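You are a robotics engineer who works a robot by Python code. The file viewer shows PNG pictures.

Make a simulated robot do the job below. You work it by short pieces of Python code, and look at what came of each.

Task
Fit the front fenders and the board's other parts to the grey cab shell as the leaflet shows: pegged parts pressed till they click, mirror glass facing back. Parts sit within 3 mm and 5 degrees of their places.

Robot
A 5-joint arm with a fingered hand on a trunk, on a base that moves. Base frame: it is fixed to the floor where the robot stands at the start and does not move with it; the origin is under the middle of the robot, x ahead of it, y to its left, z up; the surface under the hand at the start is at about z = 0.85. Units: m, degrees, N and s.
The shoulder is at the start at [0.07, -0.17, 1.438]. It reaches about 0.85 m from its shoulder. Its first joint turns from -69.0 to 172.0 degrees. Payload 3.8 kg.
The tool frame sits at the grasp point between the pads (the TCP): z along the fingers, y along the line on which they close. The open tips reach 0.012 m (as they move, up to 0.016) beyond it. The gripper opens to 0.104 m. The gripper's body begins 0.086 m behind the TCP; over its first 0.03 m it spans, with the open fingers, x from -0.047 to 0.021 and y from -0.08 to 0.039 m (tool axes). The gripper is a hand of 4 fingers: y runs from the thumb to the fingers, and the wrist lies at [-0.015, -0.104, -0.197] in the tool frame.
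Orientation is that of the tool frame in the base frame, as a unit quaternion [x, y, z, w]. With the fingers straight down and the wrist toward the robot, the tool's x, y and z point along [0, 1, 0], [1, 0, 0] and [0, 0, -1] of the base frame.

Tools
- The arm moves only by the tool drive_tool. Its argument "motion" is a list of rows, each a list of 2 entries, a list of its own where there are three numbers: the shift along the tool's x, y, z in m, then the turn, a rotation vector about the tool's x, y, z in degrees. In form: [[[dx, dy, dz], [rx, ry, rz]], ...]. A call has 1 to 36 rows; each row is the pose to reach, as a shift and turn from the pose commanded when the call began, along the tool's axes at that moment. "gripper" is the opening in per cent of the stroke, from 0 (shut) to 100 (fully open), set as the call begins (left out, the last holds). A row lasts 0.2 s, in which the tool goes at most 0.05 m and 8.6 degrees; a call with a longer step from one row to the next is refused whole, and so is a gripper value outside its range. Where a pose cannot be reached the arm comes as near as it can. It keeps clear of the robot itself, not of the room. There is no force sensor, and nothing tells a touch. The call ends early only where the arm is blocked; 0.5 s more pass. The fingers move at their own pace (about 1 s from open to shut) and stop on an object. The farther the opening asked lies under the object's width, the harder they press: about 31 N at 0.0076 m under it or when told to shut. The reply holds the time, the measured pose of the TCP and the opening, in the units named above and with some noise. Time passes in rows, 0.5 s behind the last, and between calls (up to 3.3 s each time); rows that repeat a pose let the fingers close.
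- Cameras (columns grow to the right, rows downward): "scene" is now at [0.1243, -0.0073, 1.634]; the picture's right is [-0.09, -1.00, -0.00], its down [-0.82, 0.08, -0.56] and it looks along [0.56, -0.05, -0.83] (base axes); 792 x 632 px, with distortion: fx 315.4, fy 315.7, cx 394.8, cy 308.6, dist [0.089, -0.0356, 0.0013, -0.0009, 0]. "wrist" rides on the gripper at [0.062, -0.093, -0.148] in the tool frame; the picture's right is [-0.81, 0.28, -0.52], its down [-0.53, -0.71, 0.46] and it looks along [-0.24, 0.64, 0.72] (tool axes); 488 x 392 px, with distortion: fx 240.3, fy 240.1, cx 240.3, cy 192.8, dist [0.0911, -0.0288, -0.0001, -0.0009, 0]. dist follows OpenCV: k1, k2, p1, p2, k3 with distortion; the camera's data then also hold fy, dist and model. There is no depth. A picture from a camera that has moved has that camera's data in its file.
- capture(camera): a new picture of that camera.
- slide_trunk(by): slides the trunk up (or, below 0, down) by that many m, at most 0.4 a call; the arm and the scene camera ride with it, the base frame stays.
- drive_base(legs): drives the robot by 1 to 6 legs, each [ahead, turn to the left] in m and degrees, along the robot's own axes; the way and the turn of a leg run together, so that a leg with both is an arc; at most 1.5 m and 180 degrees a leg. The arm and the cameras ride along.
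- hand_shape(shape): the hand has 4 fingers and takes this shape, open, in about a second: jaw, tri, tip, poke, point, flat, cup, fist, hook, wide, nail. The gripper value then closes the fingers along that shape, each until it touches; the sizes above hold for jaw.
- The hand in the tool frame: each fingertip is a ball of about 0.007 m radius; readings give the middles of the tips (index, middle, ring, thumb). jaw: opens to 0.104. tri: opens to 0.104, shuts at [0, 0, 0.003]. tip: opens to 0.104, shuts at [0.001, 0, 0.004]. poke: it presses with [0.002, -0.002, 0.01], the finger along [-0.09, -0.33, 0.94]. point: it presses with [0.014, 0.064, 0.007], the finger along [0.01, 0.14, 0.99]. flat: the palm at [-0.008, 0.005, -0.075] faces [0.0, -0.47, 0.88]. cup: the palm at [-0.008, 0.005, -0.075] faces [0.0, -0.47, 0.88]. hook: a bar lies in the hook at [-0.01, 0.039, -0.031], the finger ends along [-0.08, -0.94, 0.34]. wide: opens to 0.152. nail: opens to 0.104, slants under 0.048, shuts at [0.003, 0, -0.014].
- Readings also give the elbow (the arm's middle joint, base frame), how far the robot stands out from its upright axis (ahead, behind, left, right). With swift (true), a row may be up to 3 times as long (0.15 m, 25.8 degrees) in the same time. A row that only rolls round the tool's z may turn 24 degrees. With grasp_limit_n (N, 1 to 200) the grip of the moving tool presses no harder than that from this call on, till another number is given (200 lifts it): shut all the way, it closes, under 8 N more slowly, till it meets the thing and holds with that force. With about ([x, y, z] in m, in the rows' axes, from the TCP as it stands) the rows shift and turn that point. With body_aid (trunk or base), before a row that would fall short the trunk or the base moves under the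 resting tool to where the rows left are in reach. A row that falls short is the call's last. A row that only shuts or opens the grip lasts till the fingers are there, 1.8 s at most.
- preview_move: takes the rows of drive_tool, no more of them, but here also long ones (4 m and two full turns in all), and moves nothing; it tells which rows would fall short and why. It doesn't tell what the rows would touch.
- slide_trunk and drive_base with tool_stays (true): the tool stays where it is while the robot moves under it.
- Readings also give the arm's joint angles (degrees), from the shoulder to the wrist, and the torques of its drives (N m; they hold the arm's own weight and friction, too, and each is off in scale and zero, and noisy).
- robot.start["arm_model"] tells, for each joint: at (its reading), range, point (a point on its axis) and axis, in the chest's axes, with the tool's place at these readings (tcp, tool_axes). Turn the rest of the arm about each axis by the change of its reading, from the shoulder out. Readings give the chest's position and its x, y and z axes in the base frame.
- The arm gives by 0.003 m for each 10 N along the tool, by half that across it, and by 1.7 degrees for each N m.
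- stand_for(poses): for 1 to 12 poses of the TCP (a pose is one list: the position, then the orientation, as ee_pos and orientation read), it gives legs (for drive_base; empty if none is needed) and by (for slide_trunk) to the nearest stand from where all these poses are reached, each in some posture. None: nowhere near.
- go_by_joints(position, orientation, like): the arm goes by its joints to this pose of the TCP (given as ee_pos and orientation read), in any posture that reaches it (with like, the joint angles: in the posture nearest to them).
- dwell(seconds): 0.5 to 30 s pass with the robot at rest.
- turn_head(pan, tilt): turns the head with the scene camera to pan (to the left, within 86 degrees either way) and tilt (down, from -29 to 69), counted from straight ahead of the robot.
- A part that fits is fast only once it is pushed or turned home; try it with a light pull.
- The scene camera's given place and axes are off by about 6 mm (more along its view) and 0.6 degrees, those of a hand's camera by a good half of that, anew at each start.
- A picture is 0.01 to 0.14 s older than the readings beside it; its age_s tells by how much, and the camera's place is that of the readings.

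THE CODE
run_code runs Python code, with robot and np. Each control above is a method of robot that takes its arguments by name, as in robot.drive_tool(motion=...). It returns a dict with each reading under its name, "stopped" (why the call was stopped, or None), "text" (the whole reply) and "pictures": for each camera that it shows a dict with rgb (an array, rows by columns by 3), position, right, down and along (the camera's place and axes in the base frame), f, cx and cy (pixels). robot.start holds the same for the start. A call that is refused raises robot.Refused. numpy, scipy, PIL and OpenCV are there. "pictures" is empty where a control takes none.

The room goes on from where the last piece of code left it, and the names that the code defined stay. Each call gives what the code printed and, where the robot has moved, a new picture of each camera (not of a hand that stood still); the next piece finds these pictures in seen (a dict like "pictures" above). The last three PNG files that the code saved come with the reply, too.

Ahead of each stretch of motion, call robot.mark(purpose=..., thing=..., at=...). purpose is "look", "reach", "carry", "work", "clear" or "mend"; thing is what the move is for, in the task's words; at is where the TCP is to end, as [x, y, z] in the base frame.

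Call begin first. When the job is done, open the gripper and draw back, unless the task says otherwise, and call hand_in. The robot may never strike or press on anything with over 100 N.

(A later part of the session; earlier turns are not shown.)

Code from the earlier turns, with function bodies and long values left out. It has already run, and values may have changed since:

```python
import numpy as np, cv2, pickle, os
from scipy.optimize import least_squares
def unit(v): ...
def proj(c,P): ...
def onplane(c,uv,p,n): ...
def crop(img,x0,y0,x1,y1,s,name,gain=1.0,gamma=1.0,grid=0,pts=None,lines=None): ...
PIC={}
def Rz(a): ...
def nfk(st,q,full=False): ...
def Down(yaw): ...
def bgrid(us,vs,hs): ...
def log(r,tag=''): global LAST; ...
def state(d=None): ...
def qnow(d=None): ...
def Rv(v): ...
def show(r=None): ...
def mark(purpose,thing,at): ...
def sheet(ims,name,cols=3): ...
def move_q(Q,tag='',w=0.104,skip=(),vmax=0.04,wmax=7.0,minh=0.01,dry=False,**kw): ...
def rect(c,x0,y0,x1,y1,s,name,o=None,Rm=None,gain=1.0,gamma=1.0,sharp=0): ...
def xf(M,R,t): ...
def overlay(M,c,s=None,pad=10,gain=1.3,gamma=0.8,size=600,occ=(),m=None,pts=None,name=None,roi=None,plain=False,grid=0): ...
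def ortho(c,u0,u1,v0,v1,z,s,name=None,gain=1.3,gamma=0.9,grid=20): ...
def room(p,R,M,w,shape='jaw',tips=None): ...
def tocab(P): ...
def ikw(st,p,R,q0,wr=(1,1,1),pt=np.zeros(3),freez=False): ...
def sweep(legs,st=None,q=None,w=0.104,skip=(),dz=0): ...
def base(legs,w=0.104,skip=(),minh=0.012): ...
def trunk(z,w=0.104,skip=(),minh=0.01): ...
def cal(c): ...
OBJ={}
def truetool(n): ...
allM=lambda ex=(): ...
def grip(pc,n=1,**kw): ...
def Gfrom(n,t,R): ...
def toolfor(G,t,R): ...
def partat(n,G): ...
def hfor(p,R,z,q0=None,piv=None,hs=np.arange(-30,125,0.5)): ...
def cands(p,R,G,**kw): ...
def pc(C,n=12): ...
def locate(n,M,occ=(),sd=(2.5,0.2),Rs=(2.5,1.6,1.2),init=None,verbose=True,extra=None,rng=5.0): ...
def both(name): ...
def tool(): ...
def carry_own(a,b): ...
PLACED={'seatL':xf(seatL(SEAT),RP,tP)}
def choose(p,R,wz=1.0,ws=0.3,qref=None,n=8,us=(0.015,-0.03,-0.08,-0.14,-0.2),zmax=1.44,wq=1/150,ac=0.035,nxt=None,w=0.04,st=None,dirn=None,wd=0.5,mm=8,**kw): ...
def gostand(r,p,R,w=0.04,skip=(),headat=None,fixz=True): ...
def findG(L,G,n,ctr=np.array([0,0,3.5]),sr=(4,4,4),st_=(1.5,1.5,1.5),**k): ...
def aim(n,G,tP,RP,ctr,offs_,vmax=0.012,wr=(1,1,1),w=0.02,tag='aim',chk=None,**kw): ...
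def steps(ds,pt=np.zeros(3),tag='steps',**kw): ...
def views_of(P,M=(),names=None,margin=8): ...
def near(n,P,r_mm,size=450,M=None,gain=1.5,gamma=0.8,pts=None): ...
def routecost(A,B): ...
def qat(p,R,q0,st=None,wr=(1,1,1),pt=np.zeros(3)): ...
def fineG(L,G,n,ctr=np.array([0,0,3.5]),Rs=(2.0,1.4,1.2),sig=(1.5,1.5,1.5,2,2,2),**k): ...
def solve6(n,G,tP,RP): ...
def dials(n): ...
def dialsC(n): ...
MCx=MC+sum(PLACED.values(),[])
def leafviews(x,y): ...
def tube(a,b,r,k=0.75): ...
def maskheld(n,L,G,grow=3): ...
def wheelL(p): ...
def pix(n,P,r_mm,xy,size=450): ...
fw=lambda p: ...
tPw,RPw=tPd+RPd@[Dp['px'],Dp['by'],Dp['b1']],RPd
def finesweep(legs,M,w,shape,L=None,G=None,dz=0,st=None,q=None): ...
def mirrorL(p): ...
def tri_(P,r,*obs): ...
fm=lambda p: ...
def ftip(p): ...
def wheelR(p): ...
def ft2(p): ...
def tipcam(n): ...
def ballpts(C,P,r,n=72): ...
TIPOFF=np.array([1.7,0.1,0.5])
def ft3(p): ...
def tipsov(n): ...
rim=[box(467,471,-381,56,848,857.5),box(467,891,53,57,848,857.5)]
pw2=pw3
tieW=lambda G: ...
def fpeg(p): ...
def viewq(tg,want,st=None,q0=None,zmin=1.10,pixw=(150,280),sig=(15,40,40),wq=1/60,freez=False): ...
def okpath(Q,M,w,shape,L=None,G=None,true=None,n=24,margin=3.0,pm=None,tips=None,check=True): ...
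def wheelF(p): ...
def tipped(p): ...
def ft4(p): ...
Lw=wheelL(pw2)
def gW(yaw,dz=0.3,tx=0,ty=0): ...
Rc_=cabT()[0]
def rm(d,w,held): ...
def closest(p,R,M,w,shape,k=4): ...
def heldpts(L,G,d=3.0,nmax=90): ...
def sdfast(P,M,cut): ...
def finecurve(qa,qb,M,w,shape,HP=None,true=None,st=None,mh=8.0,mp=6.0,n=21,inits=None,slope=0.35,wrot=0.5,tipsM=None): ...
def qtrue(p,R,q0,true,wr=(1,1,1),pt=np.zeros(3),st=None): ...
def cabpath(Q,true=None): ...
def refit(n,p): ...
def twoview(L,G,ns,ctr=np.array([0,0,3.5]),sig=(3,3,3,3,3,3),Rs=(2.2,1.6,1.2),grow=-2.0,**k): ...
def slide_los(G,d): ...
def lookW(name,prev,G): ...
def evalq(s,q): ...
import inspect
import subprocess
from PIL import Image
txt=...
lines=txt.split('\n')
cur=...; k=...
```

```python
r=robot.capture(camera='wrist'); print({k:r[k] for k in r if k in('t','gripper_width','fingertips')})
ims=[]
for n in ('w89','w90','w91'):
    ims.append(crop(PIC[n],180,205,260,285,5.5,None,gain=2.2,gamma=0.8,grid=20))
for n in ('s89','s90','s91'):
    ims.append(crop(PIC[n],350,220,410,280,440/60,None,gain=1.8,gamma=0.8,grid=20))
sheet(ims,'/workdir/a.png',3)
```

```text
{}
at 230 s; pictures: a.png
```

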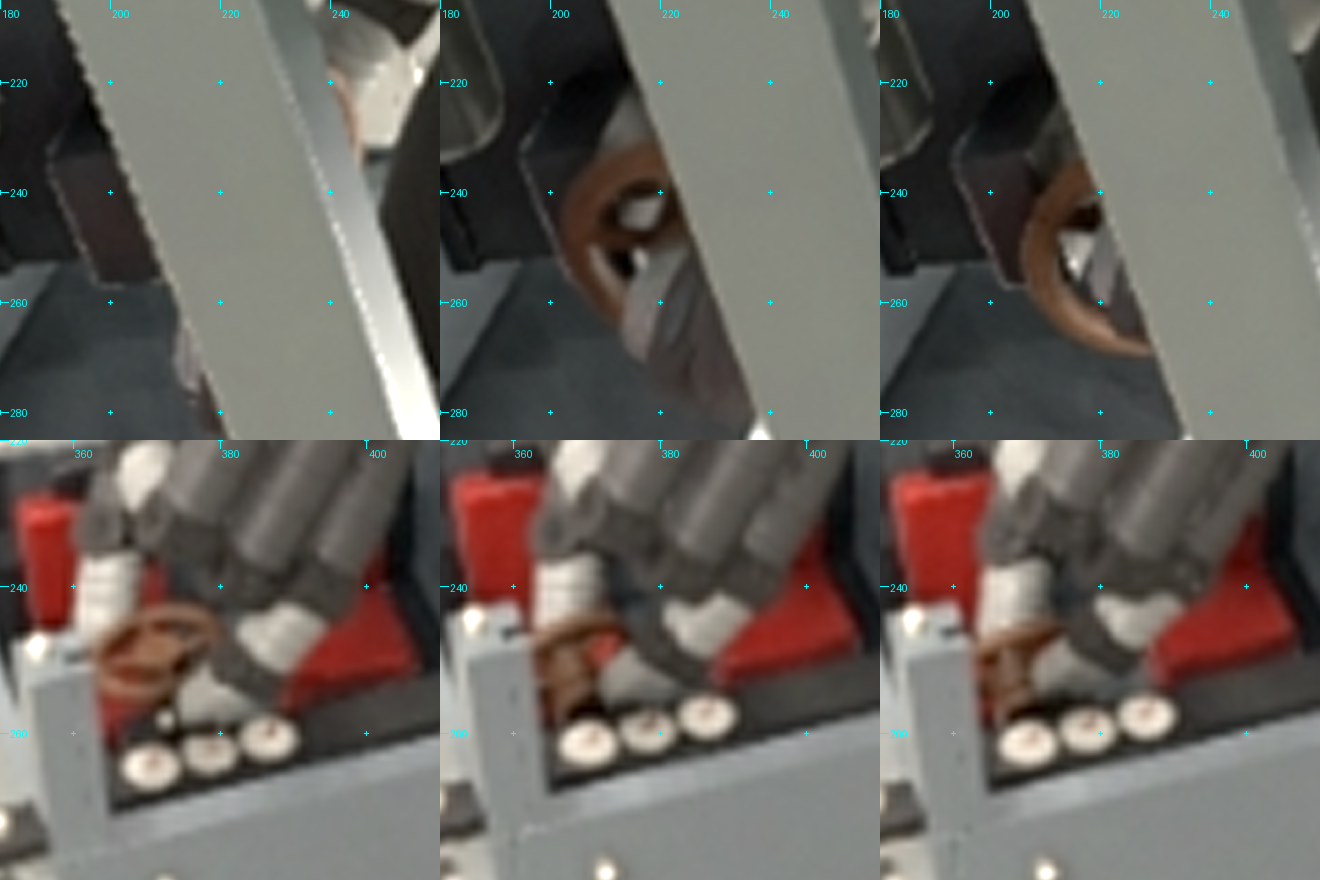

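```python
r=log(robot.dwell(seconds=0.5),'dwell'); print(r['fingertips'],r['gripper_width']); show()
both('92')
ims=[]
for n in ('w91','w92'):
    ims.append(crop(PIC[n],180,205,260,285,7.5,None,gain=2.2,gamma=0.8,grid=20))
for n in ('s91','s92'):
    ims.append(crop(PIC[n],350,220,410,280,600/60,None,gain=1.8,gamma=0.8,grid=20))
sheet(ims,'/workdir/a.png',2)
```

```text
[[0.0018, 0.0088, 0.0036], [-0.0081, -0.0035, -0.0551], [-0.0252, -0.0063, -0.0624], [0.0005, -0.0116, 0.0024]] 0.008
t 230.4 stop None | st [-0.0781 -0.4385 25.7954  1.234 ] q [-63.1 142.9  59.4 108.9 -26.9] 
  tcp [ 0.4707 -0.563   1.0406] y [-0.9467 -0.2865  0.1473] z [-0.2885  0.5504 -0.7835] w 0.008 tip
at 230 s; pictures: scene, wrist, a.png
```

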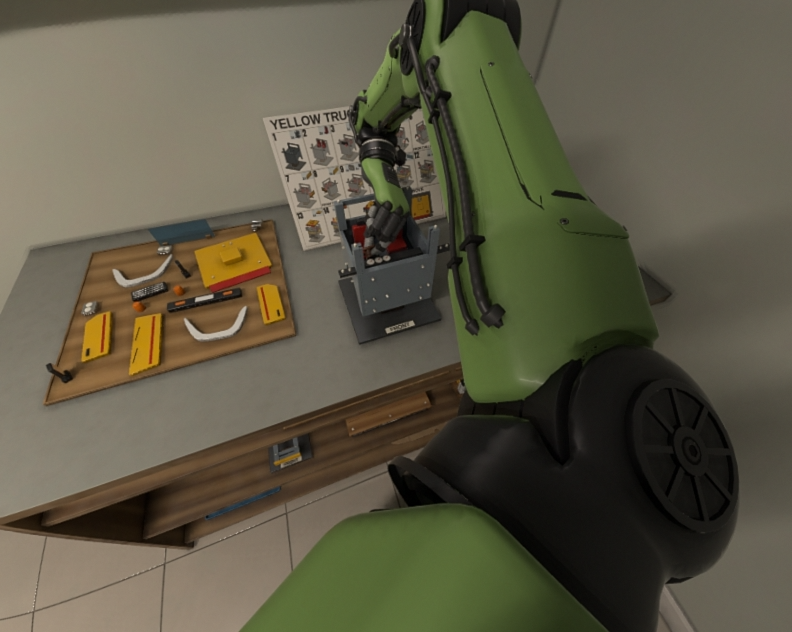

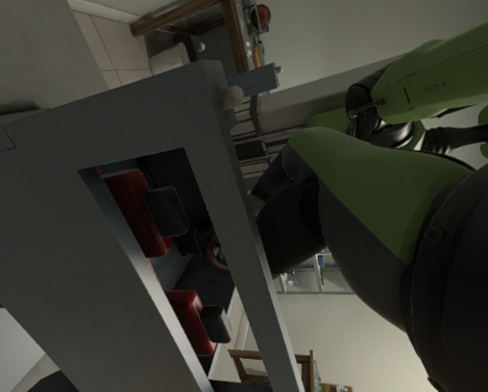

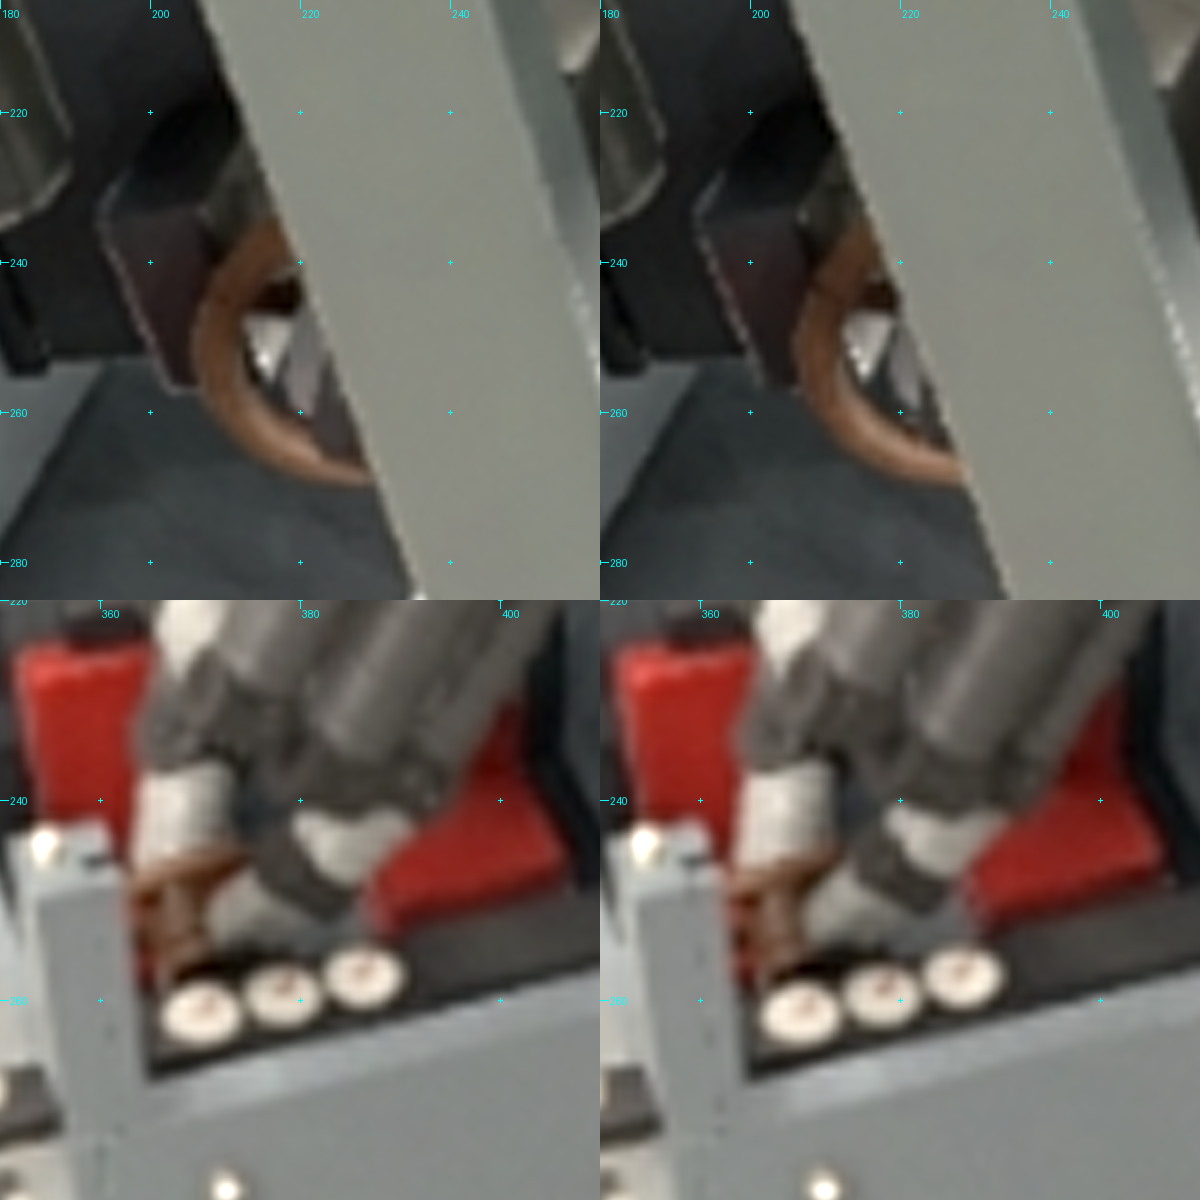

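```python
locate('w92',MCx,init=carry_own('w89','w92'),rng=4)
locate('s92',MCx,init=None,rng=4)
print(tocab(tipsov('w92')).round(1))
pt,Rt=truetool('w92'); print(tocab(pt*1000), Rc_.T@Rt)
T=tipsov('w92')
a=near('w92',T[[0,3]].mean(0),35,600,M=MCx,gain=2.2,pts=T[[0,3]])
b=near('s92',T[[0,3]].mean(0),45,600,M=MCx,gain=1.8,pts=T[[0,3]])
sheet([a,b],'/workdir/a.png',2)
```

```text
w92 n 1575 mad 0.41 true-cam [-0.2  0.6 -0. ] [0.07 0.34 0.08] true-ee [-1.3  2.3 -1. ] true-fk [-0.2  0.6 -0. ]
s92 n 1012 mad 0.28 true-cam [-0.2  0.3 -0.3] [0.   0.   0.02] true-ee [-348.    91.1  231.7] true-fk [-347.    89.3  232.7]
[[  39.2   29.2 1035.6]
 [  67.     8.4 1085.5]
 [  69.3   18.6 1101.1]
 [  58.6   35.6 1034.2]]
[  48.3135   32.3578 1039.5598] [[ 0.1467 -0.9423 -0.3008]
 [-0.7812 -0.2969  0.5491]
 [-0.6067  0.1544 -0.7798]]
at 230 s; pictures: a.png
```

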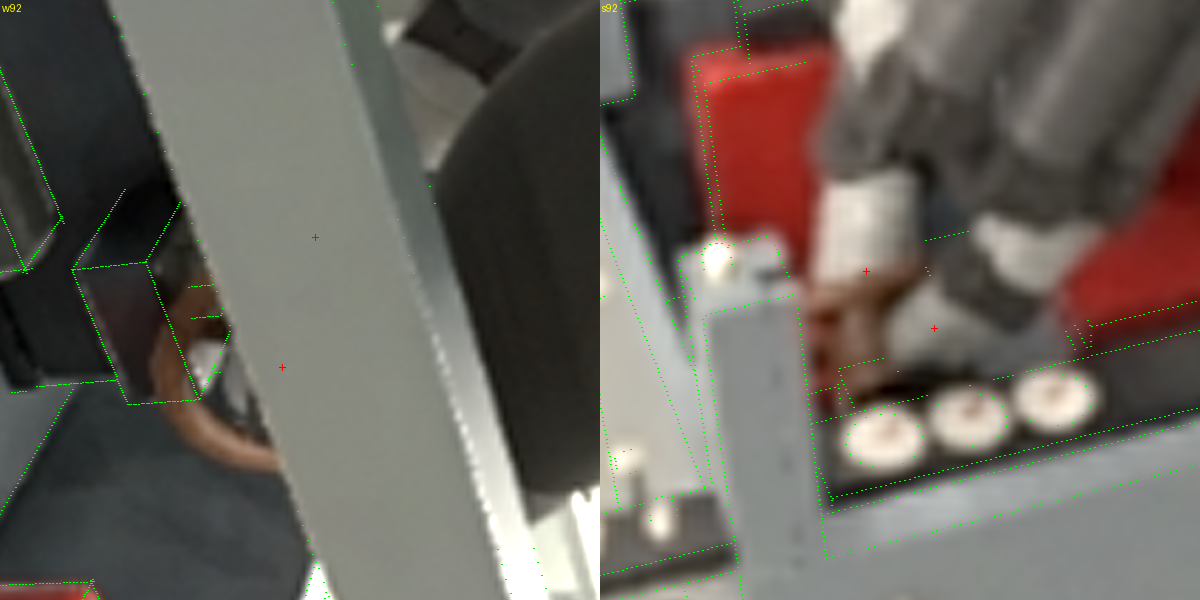

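```python
print(pw2, len(Lw))
a=crop(PIC['w92'],195,222,235,277,14,None,gain=2.6,gamma=0.8,grid=5)
b=crop(PIC['s92'],358,238,386,266,770/28,None,gain=1.9,gamma=0.8,grid=5)
sheet([a,b],'/workdir/a.png',2)
```

```text
{'u': 492.4146978943773, 'v': 10.130661945720453, 'yaw': 5.798347692555366, 'z': 853.0, 'R': 16.034549768468707, 'r': 2.353170129135867, 'rh': 6.558091716592716, 'H': 15.1, 'zc': 13.9, 'rs': 1.15} 21
at 230 s; pictures: a.png
```

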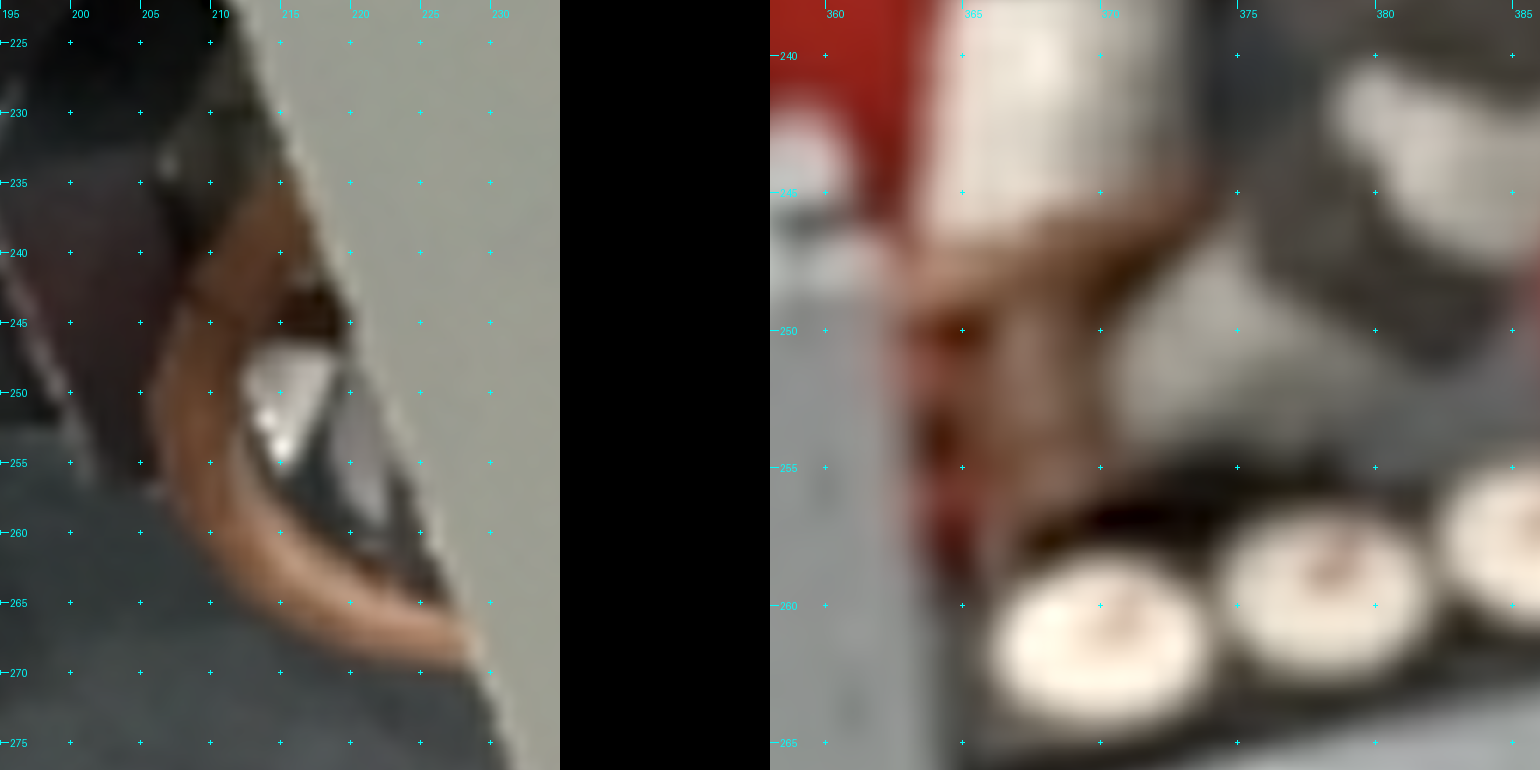

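```python
def ringfit(obs,c0,N=60,R=16.03,seed=0):
    rng=np.random.default_rng(seed); a=np.linspace(0,2*np.pi,181); out=[]
    cs={n:cal(n) for n in obs}
    def ring(x):
        Rr=Rv([x[3],x[4],0]); return x[:3]+R*(np.cos(a)[:,None]*Rr[:,0]+np.sin(a)[:,None]*Rr[:,1]),Rr
    def f(x):
        P,_=ring(x); r=[]
        for n,U in obs.items():
            uv=proj(cs[n],P/1000); A=uv[:-1]; E=uv[1:]-uv[:-1]
            for u in np.array(U,float):
                t=np.clip(((u-A)*E).sum(1)/((E*E).sum(1)+1e-9),0,1); r.append(np.linalg.norm(A+t[:,None]*E-u,axis=1).min())
        return np.r_[r,(x[:3]-c0)/40]
    for k in range(N):
        x0=np.r_[c0+rng.normal(size=3)*6,rng.uniform(-90,90,2)]; o=least_squares(f,x0,max_nfev=40)
        nrm=ring(o.x)[1][:,2]; nrm=nrm*np.sign(nrm[2])
        if all(np.linalg.norm(o.x[:3]-b[1])>1.5 or abs(nrm@b[2])<0.98 for b in out): out.append((o.cost,o.x[:3],nrm))
    out.sort(key=lambda t:t[0]); return out
obs={'w92':[(215,236),(212,241),(209.5,247),(208.7,252),(210,258),(213,262.5),(218,265.7),(224,267.5),(228,268)],'s92':[(363,249),(366,248.2),(369,247.3),(372,246.3)]}
res=ringfit(obs,T[[0,3]].mean(0))
for c,x,nr in res[:8]: print(round(c,2),tocab(x).round(1),(Rc_.T@nr).round(2))
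```

```text
0.49 [  51.7   38.2 1031.9] [ 0.81 -0.05  0.58]
0.65 [  57.3   33.7 1035.5] [ 0.81 -0.    0.58]
0.94 [  54.9   34.6 1033.7] [ 0.7  -0.03  0.71]
4.73 [  51.4   37.6 1031.7] [ 0.4  -0.9   0.15]
7.6 [  45.4   41.2 1025.1] [-0.6   0.75  0.27]
8.05 [  48.4   39.7 1029.7] [ 0.46 -0.88  0.11]
9.18 [  53.8   35.6 1033.4] [ 0.39 -0.91  0.16]
10.67 [  55.6   38.3 1032.4] [ 0.02 -0.79  0.61]
at 230 s; pictures: none, as the robot has not moved
```

```python
p,R=tool()
print(room(pt*1000,Rt,MCx,8,'tip',LAST['fingertips']))
mark('mend','steering wheel',p+[0,0,0.04])
r=trunk(state()[3]+0.04,w=0.02,skip=('cab',),minh=-1); print(r['fingertips'],r['gripper_width'])
both('93')
T=tipsov('w93')
a=near('w93',T[[0,3]].mean(0),35,700,gain=1.8,pts=T[[0,3]])
b=near('s93',T[[0,3]].mean(0),40,700,gain=1.8,pts=T[[0,3]])
sheet([a,b],'/workdir/a.png',2)
```

```text
{'index': 3.3, 'middle': 33.4, 'ring': 27.1, 'thumb': 7.2, 'palm': 17.9, 'wrist': 24.6, 'cam': 37.4}
trunk None [-0.0769 -0.4401 25.8035  1.2771]
[[0.0009, 0.0066, 0.0034], [-0.0081, -0.0029, -0.0542], [-0.0254, -0.0058, -0.0607], [-0.0006, -0.009, 0.0017]] 0.0058
at 232 s; pictures: scene, wrist, a.png
```

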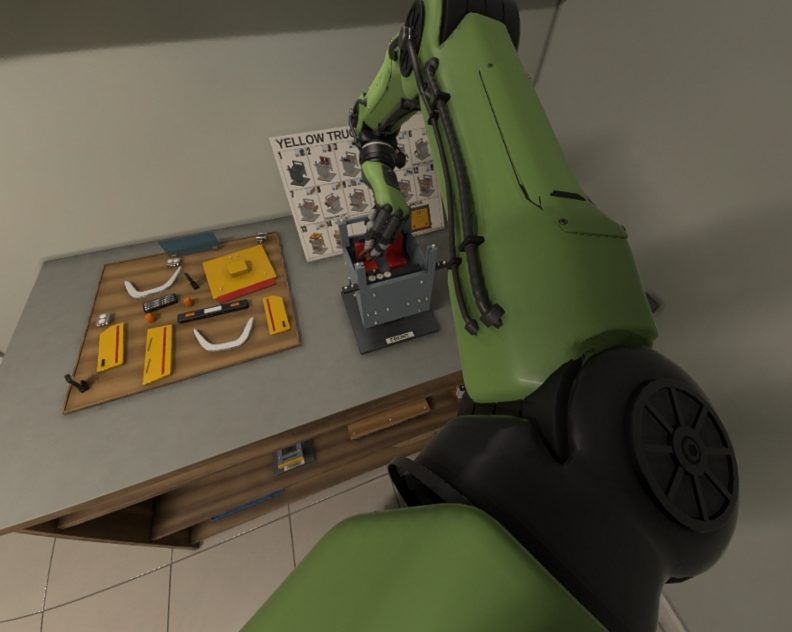

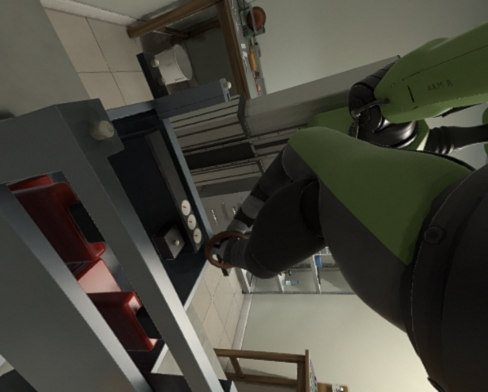

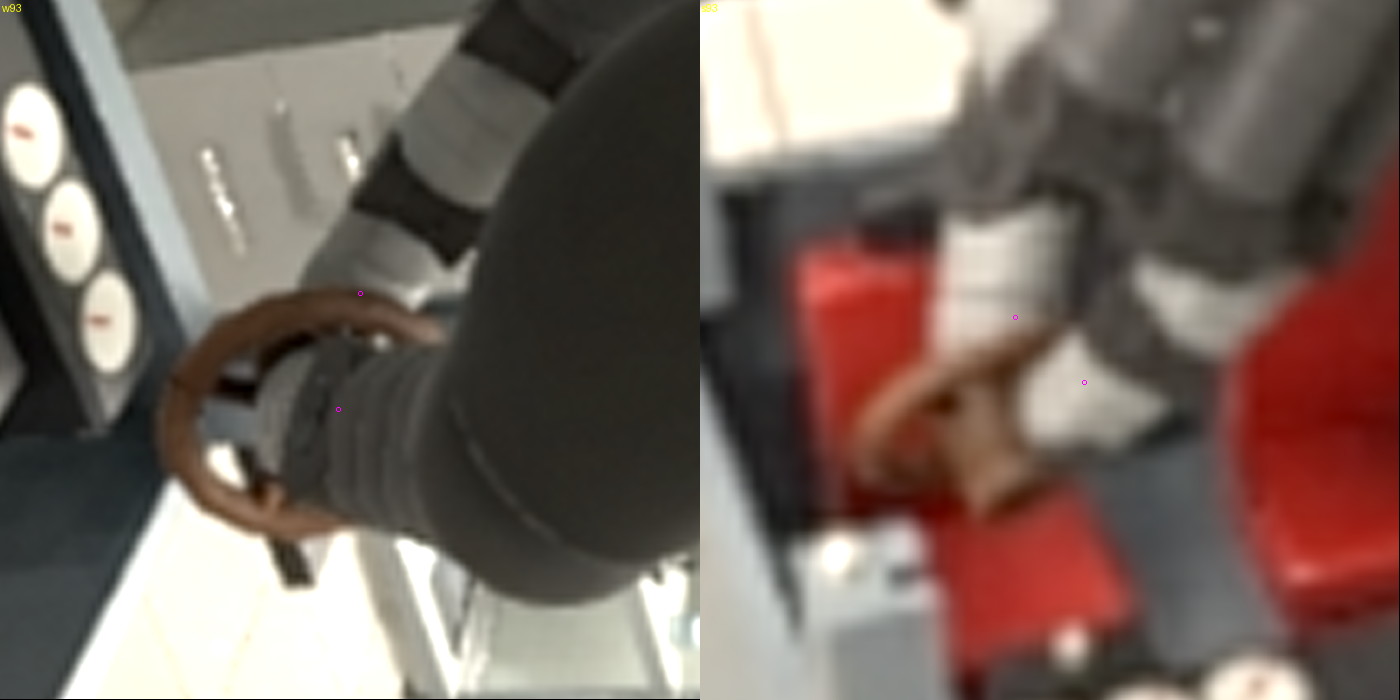

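```python
both('94')
locate('w94',MCx,init=carry_own('w92','w94'),rng=4)
locate('s94',MCx,init=None,rng=4)
T=tipsov('w94'); print(tocab(T).round(1))
ims=[]
for n in ('w93','w94'): ims.append(crop(PIC[n],200,222,255,277,12,None,gain=2.0,gamma=0.8,grid=5))
for n in ('s93','s94'): ims.append(crop(PIC[n],352,238,382,268,22,None,gain=1.8,gamma=0.8,grid=5))
sheet(ims,'/workdir/a.png',2)
```

```text
w94 n 2191 mad 0.48 true-cam [-0.9  2.4 -2.1] [0.16 0.2  0.08] true-ee [-0.2  2.1 -0.6] true-fk [-0.9  2.4 -2.1]
s94 n 1019 mad 0.28 true-cam [-0.8  0.3 -0.7] [ 0.   -0.1   0.02] true-ee [-346.9   90.3  236.8] true-fk [-347.6   90.6  235.3]
[[  41.6   31.1 1072.5]
 [  66.3    9.2 1121.5]
 [  68.4   20.  1136.6]
 [  56.6   35.9 1072.4]]
at 232 s; pictures: a.png
```

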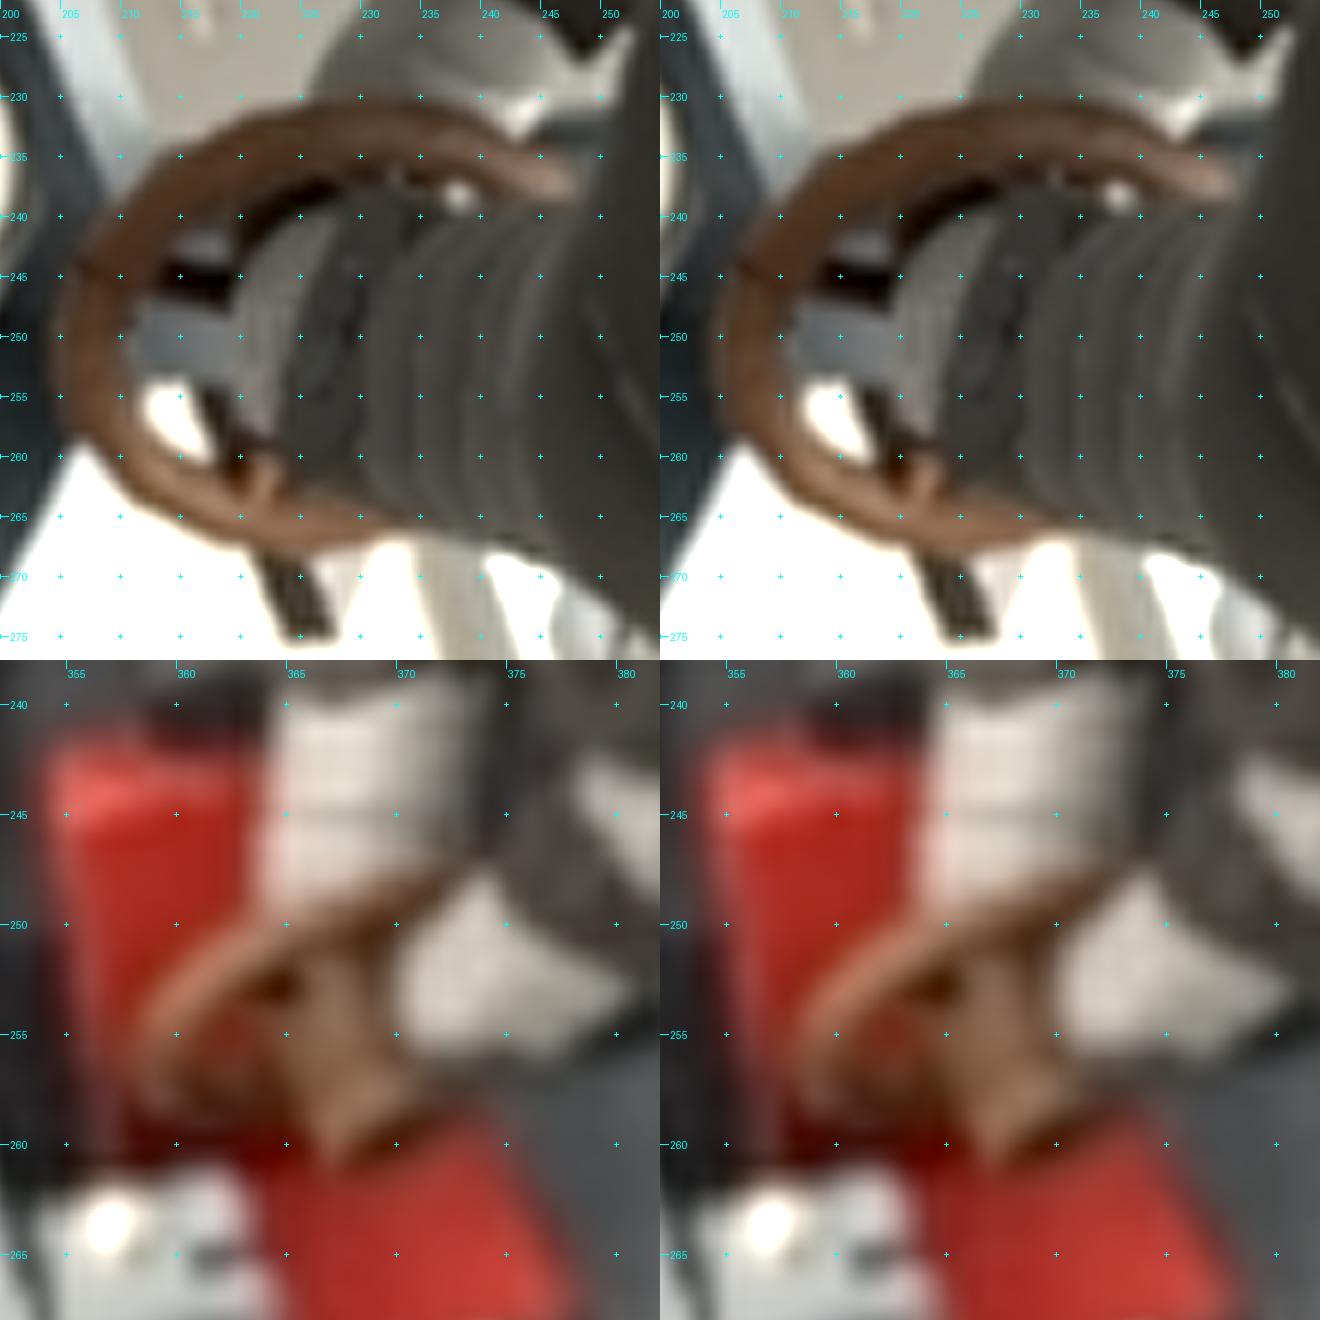

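```python
obs={'w94':[(245,236.8),(238,233.6),(230,233),(221,235),(213,239.5),(208.5,246),(207.2,252),(209,258),(214,263),(221,265.8),(228,266.2)],'s94':[(359.3,254.5),(361.5,252),(364.5,250.3),(368,249.2),(371.5,248.2),(359,257),(361.5,258.5)]}
res=ringfit(obs,T[[0,3]].mean(0),N=40)
for c,x,nr in res[:5]: print(round(c,2),tocab(x).round(1),(Rc_.T@nr).round(2))
c,x,nr=res[0]
# spoke direction from the wrist picture
e=onplane(cal('w94'),(213,244.8),x/1000,nr)[0]*1000-x; ex=unit(e-nr*(e@nr)); Rw=np.c_[ex,np.cross(nr,ex),nr]
Gx=Gfrom('w94',x-13.9*nr,Rw)
PIC['s94']['mask'][:]=False
Gx=fineG(Lw,Gx,['w94','s94'],ctr=Gx[0]+Gx[1]@[0,0,13.9],Rs=(1.8,1.3,1.1),sig=(1.5,1.5,1.5,4,4,4))
t_,R_=partat('w94',Gx); print(tocab(t_),Rc_.T@R_); print(Gx)
Mh=xf(Lw,R_,t_)
sheet([overlay(Mh,'w94',size=650,gain=2),overlay(Mh,'s94',size=650,gain=1.8)],'/workdir/a.png',2)
print('tips in wheel frame',((T[[0,3]]-t_)@R_).round(1))
```

```text
1.0 [  50.7   41.6 1066.3] [0.92 0.09 0.38]
34.08 [  45.2   43.7 1062. ] [-0.4   0.91  0.1 ]
85.96 [  48.4   42.9 1065.1] [ 0.25 -0.56  0.79]
tx=0.33(0.14) ty=0.08(0.16) tz=-0.19(0.28) rx=-1.37(0.69) ry=-1.58(1.01) rz=-2.08(0.81)
   w94:n79/0.25 s94:n36/0.31
   change in hand: at ctr [ 0.3  0.1 -0.2] deg [-1.4 -1.6 -2.1]
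[  37.9372   39.6874 1061.0615] [[ 0.3487  0.1764  0.9205]
 [-0.6619  0.7417  0.1086]
 [-0.6636 -0.6471  0.3753]]
(array([ 2.2496,  5.9178, 18.6544]), array([[ 0.9716, -0.1598, -0.1746],
       [-0.2312, -0.4831, -0.8445],
       [ 0.0506,  0.8608, -0.5064]]))
tips in wheel frame [[ -0.6 -13.1   6.7]
 [  1.5  -6.8  21. ]]
at 232 s; pictures: a.png
```

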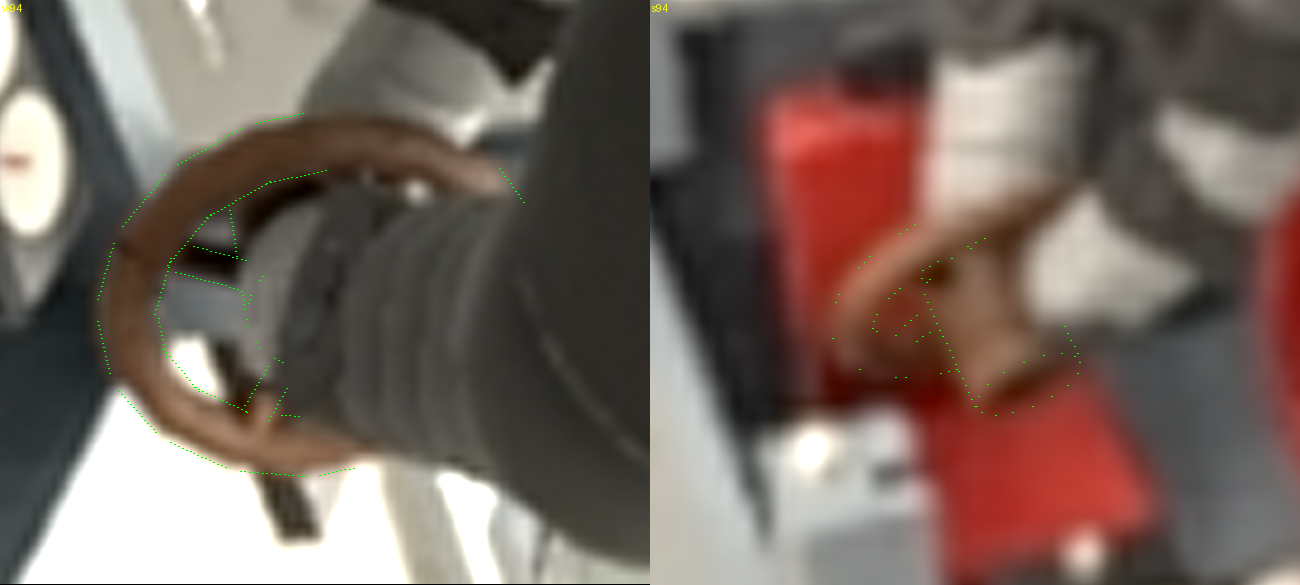

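```python
tips=LAST['fingertips']
for yaw in range(0,360,10):
    Rp=Rc_@Rz(yaw)
    p,R=toolfor(Gx,tPw,Rp); r=room(p*1000,R,MCx,5.8,'tip',tips)
    if min(r.values())>-9: print(yaw,r,'z',R[:,2].round(2))
print(PLACED.keys())
for s in PLACED['dash']+PLACED[list(PLACED)[0]]:
    A=tocab(np.r_[s['A'],s['B']]); print(A.min(0).round(1),A.max(0).round(1),s['solid'])
```

```text
10 {'index': -0.1, 'middle': -3.7, 'ring': -6.7, 'thumb': 9.7, 'palm': -5.6, 'wrist': 43.4, 'cam': 71.1} z [-0.09  0.86 -0.51]
20 {'index': -0.2, 'middle': 5.4, 'ring': -6.7, 'thumb': 9.6, 'palm': 10.8, 'wrist': 49.9, 'cam': 75.9} z [-0.24  0.83 -0.51]
30 {'index': -0.3, 'middle': 7.5, 'ring': -0.8, 'thumb': 9.7, 'palm': 8.4, 'wrist': 40.3, 'cam': 77.7} z [-0.38  0.78 -0.51]
40 {'index': -3.1, 'middle': 12.3, 'ring': 9.8, 'thumb': 9.7, 'palm': -7.9, 'wrist': 34.9, 'cam': 79.3} z [-0.51  0.7  -0.51]
dict_keys(['seatL', 'seatR', 'dash'])
[ 15.1 -55.8 972.1] [ 34.4  55.6 978.1] True
[ 15.1 -55.8 978. ] [  34.4   55.6 1026.5] True
[  33.4   20.3 1007. ] [  54.3   43.8 1018.3] True
[  18.1    6.5 1027.1] [  31.4   19.7 1027.1] False
[  18.1   21.5 1027.1] [  31.4   34.8 1027.1] False
[  18.1   36.5 1027.1] [  31.4   49.8 1027.1] False
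[  45.6   29.9 1017.8] [  49.9   34.2 1023.1] True
[ 82.   12.2 972.7] [120.8  51.4 980. ] True
[ 81.6  11.7 980. ] [121.3  51.8 988.2] True
[111.9  13.3 988.2] [ 121.1   50.2 1038.5] True
[ 113.1   22.3 1036.5] [ 120.2   41.3 1050.7] True
at 232 s; pictures: none, as the robot has not moved
```

```python
TIPM=np.array([0.4,-0.6,3.0])+TIPOFF   # middle between the two tips in the tool frame (mm)
def pinchpose(ctr,yaw,tx=0,ty=0):
    R=Down(yaw)@Rv([tx,ty,0]); return (np.asarray(ctr)-R@TIPM)/1000,R
ringP=tPw+[0,0,13.9]
for yaw in (70,80,90,100,110):
    for tx in (0,):
        p,R=pinchpose(ringP,yaw,tx); print(yaw,tx,room(p*1000,R,MCx,37,'tip'),room(p*1000,R,MCx,46,'tip'))
st=state()
for yaw in (75,90,105):
    p,R=pinchpose(ringP,yaw)
    GG=bgrid((0.015,-0.03,-0.078,-0.14),np.arange(-0.6,0.0,0.04),np.arange(-40,60,2.5))
    C=cands(p,R,GG,w=0.04,ac=0.04,mm=10); C=C[C[:,3]<1.44]
    cost=routecost(st[None],C)[0]+0.4*np.linalg.norm(C[:,9:12],axis=1)+0.08/(np.abs(C[:,11])+0.1)
    print('yaw',yaw); pc(C[np.argsort(cost)],7)
```

```text
70 0 {'index': 5.3, 'middle': 26.2, 'ring': 25.9, 'thumb': 0.9, 'palm': 35.9, 'wrist': 62.1, 'cam': 89.5} {'index': 1.7, 'middle': 26.2, 'ring': 25.9, 'thumb': -0.0, 'palm': 35.9, 'wrist': 62.1, 'cam': 89.5}
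80 0 {'index': 4.3, 'middle': 25.7, 'ring': 30.8, 'thumb': 4.2, 'palm': 32.9, 'wrist': 65.7, 'cam': 86.8} {'index': 0.5, 'middle': 25.7, 'ring': 30.8, 'thumb': 3.6, 'palm': 32.9, 'wrist': 65.7, 'cam': 86.8}
90 0 {'index': 4.1, 'middle': 25.5, 'ring': 30.0, 'thumb': 8.1, 'palm': 30.2, 'wrist': 70.7, 'cam': 81.1} {'index': 0.1, 'middle': 25.5, 'ring': 30.0, 'thumb': 8.2, 'palm': 30.2, 'wrist': 70.7, 'cam': 81.1}
100 0 {'index': 3.2, 'middle': 25.5, 'ring': 29.5, 'thumb': 12.3, 'palm': 27.9, 'wrist': 70.6, 'cam': 78.8} {'index': 0.6, 'middle': 25.5, 'ring': 29.5, 'thumb': 13.1, 'palm': 27.9, 'wrist': 70.6, 'cam': 78.8}
110 0 {'index': -0.3, 'middle': 21.4, 'ring': 29.5, 'thumb': 11.8, 'palm': 26.3, 'wrist': 65.8, 'cam': 79.8} {'index': 0.8, 'middle': 21.4, 'ring': 29.5, 'thumb': 15.0, 'palm': 26.3, 'wrist': 65.8, 'cam': 79.8}
yaw 75
  u -0.08 v -0.44 h  18 z 1.220 q [-32. 135. 105.  31.  94.] sens [-1.9 -1.9  0.7] arm 0.097
  u -0.08 v -0.44 h  20 z 1.287 q [-39. 129. 106.  24.  88.] sens [-2.1 -2.   1.4] arm 0.097
  u -0.14 v -0.48 h  25 z 1.217 q [-35. 133.  95.  35.  97.] sens [-1.9 -1.6  0.7] arm 0.097
  u -0.08 v -0.44 h  22 z 1.329 q [-44. 124. 105.  20.  83.] sens [-2.3 -2.1  2. ] arm 0.097
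  u -0.14 v -0.48 h  28 z 1.279 q [-41. 128.  95.  29.  92.] sens [-2.2 -1.7  1.3] arm 0.097
  u -0.08 v -0.44 h  25 z 1.361 q [-47. 119. 104.  18.  80.] sens [-2.5 -2.3  2.6] arm 0.097
  u -0.14 v -0.52 h  28 z 1.205 q [-33. 135.  97.  32. 101.] sens [-1.7 -1.8  0.6] arm 0.097
yaw 90
  u -0.08 v -0.44 h  20 z 1.238 q [-36. 133. 100.  41.  80.] sens [-2.  -1.9  0.7] arm 0.097
  u -0.08 v -0.44 h  22 z 1.300 q [-43. 128.  99.  35.  75.] sens [-2.2 -1.9  1.4] arm 0.097
  u -0.08 v -0.44 h  25 z 1.340 q [-47. 123.  98.  32.  71.] sens [-2.4 -2.   2. ] arm 0.097
  u -0.14 v -0.48 h  28 z 1.220 q [-37. 131.  88.  47.  85.] sens [-2.1 -1.6  0.7] arm 0.097
  u -0.14 v -0.48 h  30 z 1.283 q [-43. 126.  89.  42.  80.] sens [-2.4 -1.7  1.3] arm 0.097
  u -0.08 v -0.44 h  28 z 1.370 q [-50. 119.  97.  30.  68.] sens [-2.7 -2.1  2.6] arm 0.097
  u 0.01 v -0.40 h  10 z 1.251 q [-34. 136. 115.  33.  75.] sens [-2.1 -2.4  0.7] arm 0.097
yaw 105
  u -0.08 v -0.44 h  22 z 1.262 q [-41. 133.  94.  50.  67.] sens [-2.  -1.7  0.8] arm 0.097
  u -0.08 v -0.44 h  25 z 1.316 q [-47. 128.  93.  46.  63.] sens [-2.2 -1.7  1.4] arm 0.097
  u -0.08 v -0.44 h  28 z 1.352 q [-51. 124.  92.  43.  60.] sens [-2.4 -1.8  1.9] arm 0.097
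  u -0.14 v -0.48 h  30 z 1.231 q [-41. 131.  82.  58.  72.] sens [-2.2 -1.5  0.7] arm 0.097
  u -0.14 v -0.48 h  32 z 1.290 q [-47. 126.  82.  53.  67.] sens [-2.5 -1.6  1.3] arm 0.097
  u -0.08 v -0.44 h  30 z 1.380 q [-54. 120.  91.  41.  57.] sens [-2.6 -1.8  2.5] arm 0.097
  u 0.01 v -0.40 h  12 z 1.285 q [-41. 136. 110.  40.  61.] sens [-1.9 -2.2  0.9] arm 0.097
at 232 s; pictures: none, as the robot has not moved
```

```python
ZT=848.0
hs=np.arange(10,70,1.0); GG=np.c_[np.full(len(hs),st[0]),np.full(len(hs),st[1]),hs]
for (u,v) in [(380,-330),(400,-330),(420,-330),(400,-290),(420,-290),(420,-250)]:
    for yaw in (105,120,135):
        p,R=pinchpose([u,v,ZT+13.9],yaw)
        C=cands(p,R,GG,w=0.04,ac=0.02,mm=10); C=C[(C[:,3]<1.2)&(C[:,3]>1.04)&(C[:,5]>90)]
        if len(C):
            r=C[np.argmin(np.abs(C[:,3]-1.09))]; print(u,v,yaw,'h %.0f z %.3f'%(r[2],r[3]),r[4:9].round(0),'sens',r[9:12].round(1),'arm %.3f'%r[13],min(room(p*1000,R,MCx,46,'tip').values()))
```

```text
380 -330 135 h 49 z 1.191 [-50. 129. 111.  29.  56.] sens [-0.4 -3.1  1.9] arm 0.021 22.8
400 -330 135 h 49 z 1.185 [-50. 129. 107.  33.  56.] sens [-0.6 -2.9  1.8] arm 0.021 20.0
420 -330 135 h 49 z 1.177 [-50. 129. 103.  38.  57.] sens [-0.8 -2.7  1.7] arm 0.020 22.0
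400 -290 105 h 52 z 1.195 [-47. 121. 116.   8.  79.] sens [-0.4 -3.7  2.8] arm 0.020 68.9
400 -290 120 h 49 z 1.131 [-40. 130. 113.  26.  75.] sens [-0.5 -3.2  1.4] arm 0.023 61.8
400 -290 135 h 49 z 1.093 [-38. 135. 108.  41.  68.] sens [-0.4 -2.9  0.8] arm 0.033 60.0
420 -290 120 h 49 z 1.123 [-40. 130. 109.  30.  75.] sens [-0.7 -3.   1.3] arm 0.021 57.3
420 -290 135 h 49 z 1.080 [-37. 135. 103.  45.  68.] sens [-0.5 -2.7  0.7] arm 0.030 61.0
420 -250 105 h 50 z 1.083 [-34. 134. 113.  20.  94.] sens [-0.3 -3.   1. ] arm 0.032 108.7
420 -250 120 h 52 z 1.089 [-36. 133. 107.  32.  82.] sens [-0.5 -2.9  0.9] arm 0.043 97.2
420 -250 135 h 54 z 1.098 [-39. 133. 102.  43.  69.] sens [-0.5 -2.7  0.9] arm 0.057 100.7
at 232 s; pictures: none, as the robot has not moved
```

```python
spot=np.array([420,-250,ZT+13.9]); pS,RS=pinchpose(spot,120)
stS=np.array([st[0],st[1],52,1.089]); x=ikw(stS,pS,RS,[-36,133,107,32,82],freez=True); stS[3]=x[5]/100; qS=x[:5]; print(stS,qS.round(1))
qpre,e=qat(pS+[0,0,0.07],RS,qS,stS); print(qpre.round(1),e.round(1))
true=truetool('w94')
print('end at this stand',tocab(nfk(st,qpre)[0]*1000).round(0))
q0=qnow(); qup=qtrue(true[0]+[0,0,0.035],true[1],q0,true); print(qup.round(1))
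HP=heldpts(Lw,Gx)
Q=finecurve(q0,qpre,MCx,6,'tip',HP=HP,true=true,mh=14,mp=12,inits=[None,[0.5*(qup+qpre)+[3,0,0,0,0]]])
cabpath(Q,true); okpath(Q,MCx,6,'tip',Lw,Gx,true,margin=8,tips=LAST['fingertips'])
move_q(Q,w=0.02,skip=('cab',),dry=True)
print(sweep([[0,52-st[2]]],q=qpre,w=0.02,dz=stS[3]-st[3])); finesweep([[0,52-st[2]]],MCx,6,'tip',Lw,Gx,dz=stS[3]-st[3],q=qpre)
```

```text
[-0.0769 -0.4401 52.      1.089 ] [-36.  132.6 107.4  31.9  81.6]
[-28.9 134.3 102.1  47.2  87.2] [-2.2  4.3 -2.5]
end at this stand [  33.  105. 1123.]
[-59.4 142.4  59.8 111.9 -24.7]
[[49.0, 35.0, 1078.0], [48.0, 40.0, 1083.0], [47.0, 45.0, 1089.0], [46.0, 51.0, 1093.0], [44.0, 58.0, 1098.0], [42.0, 65.0, 1102.0], [40.0, 73.0, 1107.0], [37.0, 82.0, 1111.0], [35.0, 91.0, 1115.0], [33.0, 102.0, 1119.0]]
room {'index': (16.4, 0.39), 'part': (15.2, 0.87)} qm 2.6
17 rows {'hand': 0.199, 'at': 0.94, 'arm': 0.103, 'self': 0.243, 'qm': 2.6} every row is in reach
{'hand': 0.021, 'arm': 0.074, 'umax': -0.077, 'end': array([-0.0769, -0.4401, 52.    ,  1.089 ])}
fine sweep {'hand': 37.0, 'part': 22.7}
at 232 s; pictures: scene, wrist
```

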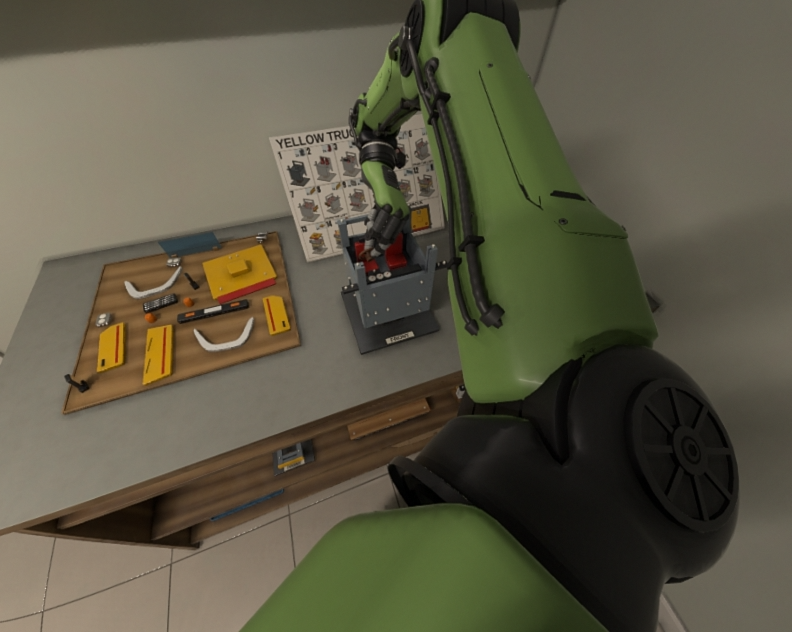

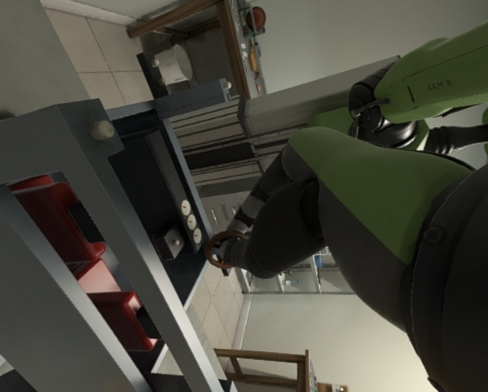

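```python
mark('mend','steering wheel',pS)
r=move_q(Q,'wheel out',w=0.02,skip=('cab',),vmax=0.03,wmax=6.5); print(r['fingertips'])
r=base([[0,52-state()[2]]],w=0.02,skip=('cab',))
r=trunk(1.089,w=0.02,skip=('cab',)); print(r['fingertips']); show()
both('95')
```

```text
18 rows {'hand': 0.199, 'at': 0.94, 'arm': 0.103, 'self': 0.243, 'qm': 2.6} every row is in reach
t 235.5 stop None | st [-0.0772 -0.4398 25.7995  1.2771] q [-28.7 134.1 102.2  47.1  87.3] 
  tcp [ 0.4533 -0.4876  1.1239] y [-0.1061  0.9934  0.0438] z [-0.0767  0.0358 -0.9964] w 0.0047 tip
[[0.0023, 0.0071, 0.0039], [-0.0076, -0.0023, -0.0546], [-0.0254, -0.0059, -0.0626], [0.0012, -0.0107, 0.002]]
{'hand': 0.181, 'arm': 0.179, 'umax': -0.077, 'end': array([-0.0772, -0.4398, 52.    ,  1.2771])}
base None [-0.077  -0.4404 52.1384  1.2771]
trunk None [-0.0774 -0.4386 52.1021  1.0864]
[[0.0023, 0.0071, 0.0039], [-0.0076, -0.0023, -0.0546], [-0.0254, -0.0059, -0.0626], [0.0016, -0.0093, 0.0033]]
t 239.9 stop None | st [-0.0774 -0.4386 52.1021  1.0864] q [-28.7 134.5 101.9  47.5  87.5] 
  tcp [ 0.4226 -0.2462  0.9353] y [-0.5379  0.8421  0.0393] z [-0.0838 -0.007  -0.9965] w 0.0033 tip
at 240 s; pictures: scene, wrist
```

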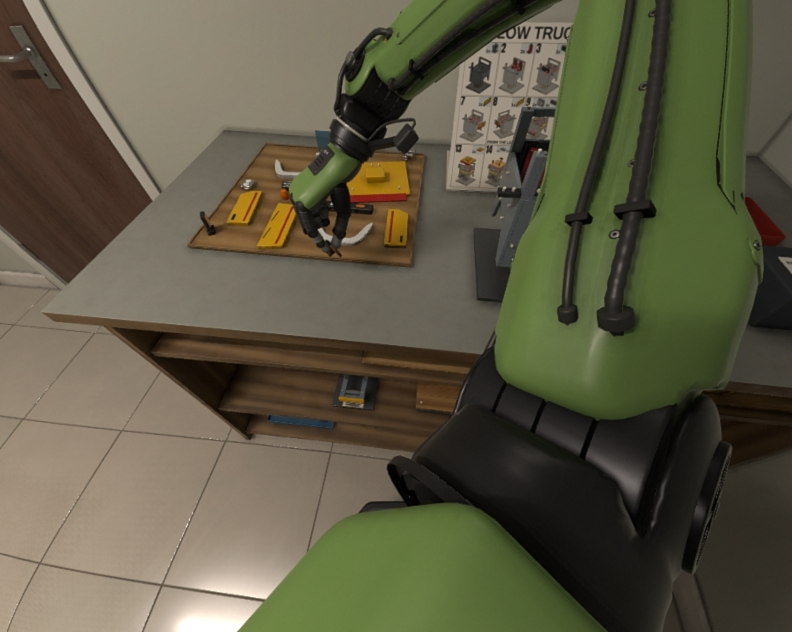

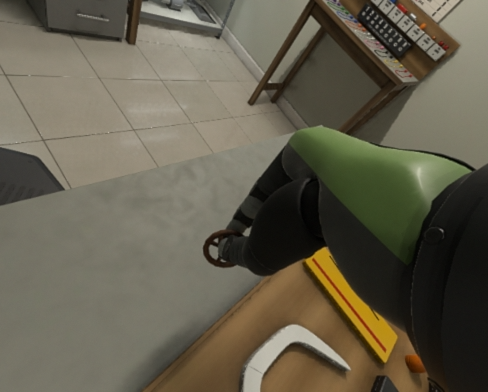

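```python
print(OBJ.keys())
MB=allM(('wheel','cab'))
try: MBr=MB+rim.M() if hasattr(rim,'M') else MB+rim
except Exception as e: print('rim',type(rim),e); MBr=MB
locate('w95',MBr,init=None,rng=4)
locate('s95',MBr+MCx,init=None,rng=4)
PIC['s95']['mask'][:]=False
cx=Gx[0]+Gx[1]@[0,0,13.9]
Gx2=findG(Lw,Gx,'w95',ctr=cx,sr=(6,6,6),st_=(1.2,1.2,1.2))
PIC['s95']['mask'][:]=False
t_,R_=partat('w95',Gx2); Mh=xf(Lw,R_,t_); print(t_,R_[:,2])
sheet([overlay(Mh,'w95',size=600,gain=2),overlay(Mh,'s95',size=600,gain=1.8),overlay(MBr,'w95',size=600),overlay(MBr,'s95',size=600)],'/workdir/a.png',2)
```

```text
dict_keys(['doors', 'panel', 'bumper', 'grille', 'lamps', 'roof', 'cab', 'wheel', 'mirrors'])
w95 n 449 mad 0.16 true-cam [ 0.9  2.6 -2. ] [ 0.1  -0.05 -0.1 ] true-ee [-0.1  3.1 -2.3] true-fk [ 0.9  2.6 -2. ]
s95 n 1639 mad 0.39 true-cam [ 0.  -0.5 -0.3] [0.04 0.01 0.1 ] true-ee [-304.8 -133.7  188.6] true-fk [-303.8 -134.2  188.9]
tx=-0.29(0.44) ty=-0.48(0.72) tz=-0.66(1.46) rx=0.11(0.88) ry=1.12(1.18) rz=4.41(1.07)
   w95:n67/0.16
   change in hand: at ctr [ 1.9 -0.2 -0.3] deg [-1.4  0.9  3.4]
[ 414.8502 -240.1391  915.5313] [ 0.6121 -0.6573  0.4397]
at 240 s; pictures: a.png
```

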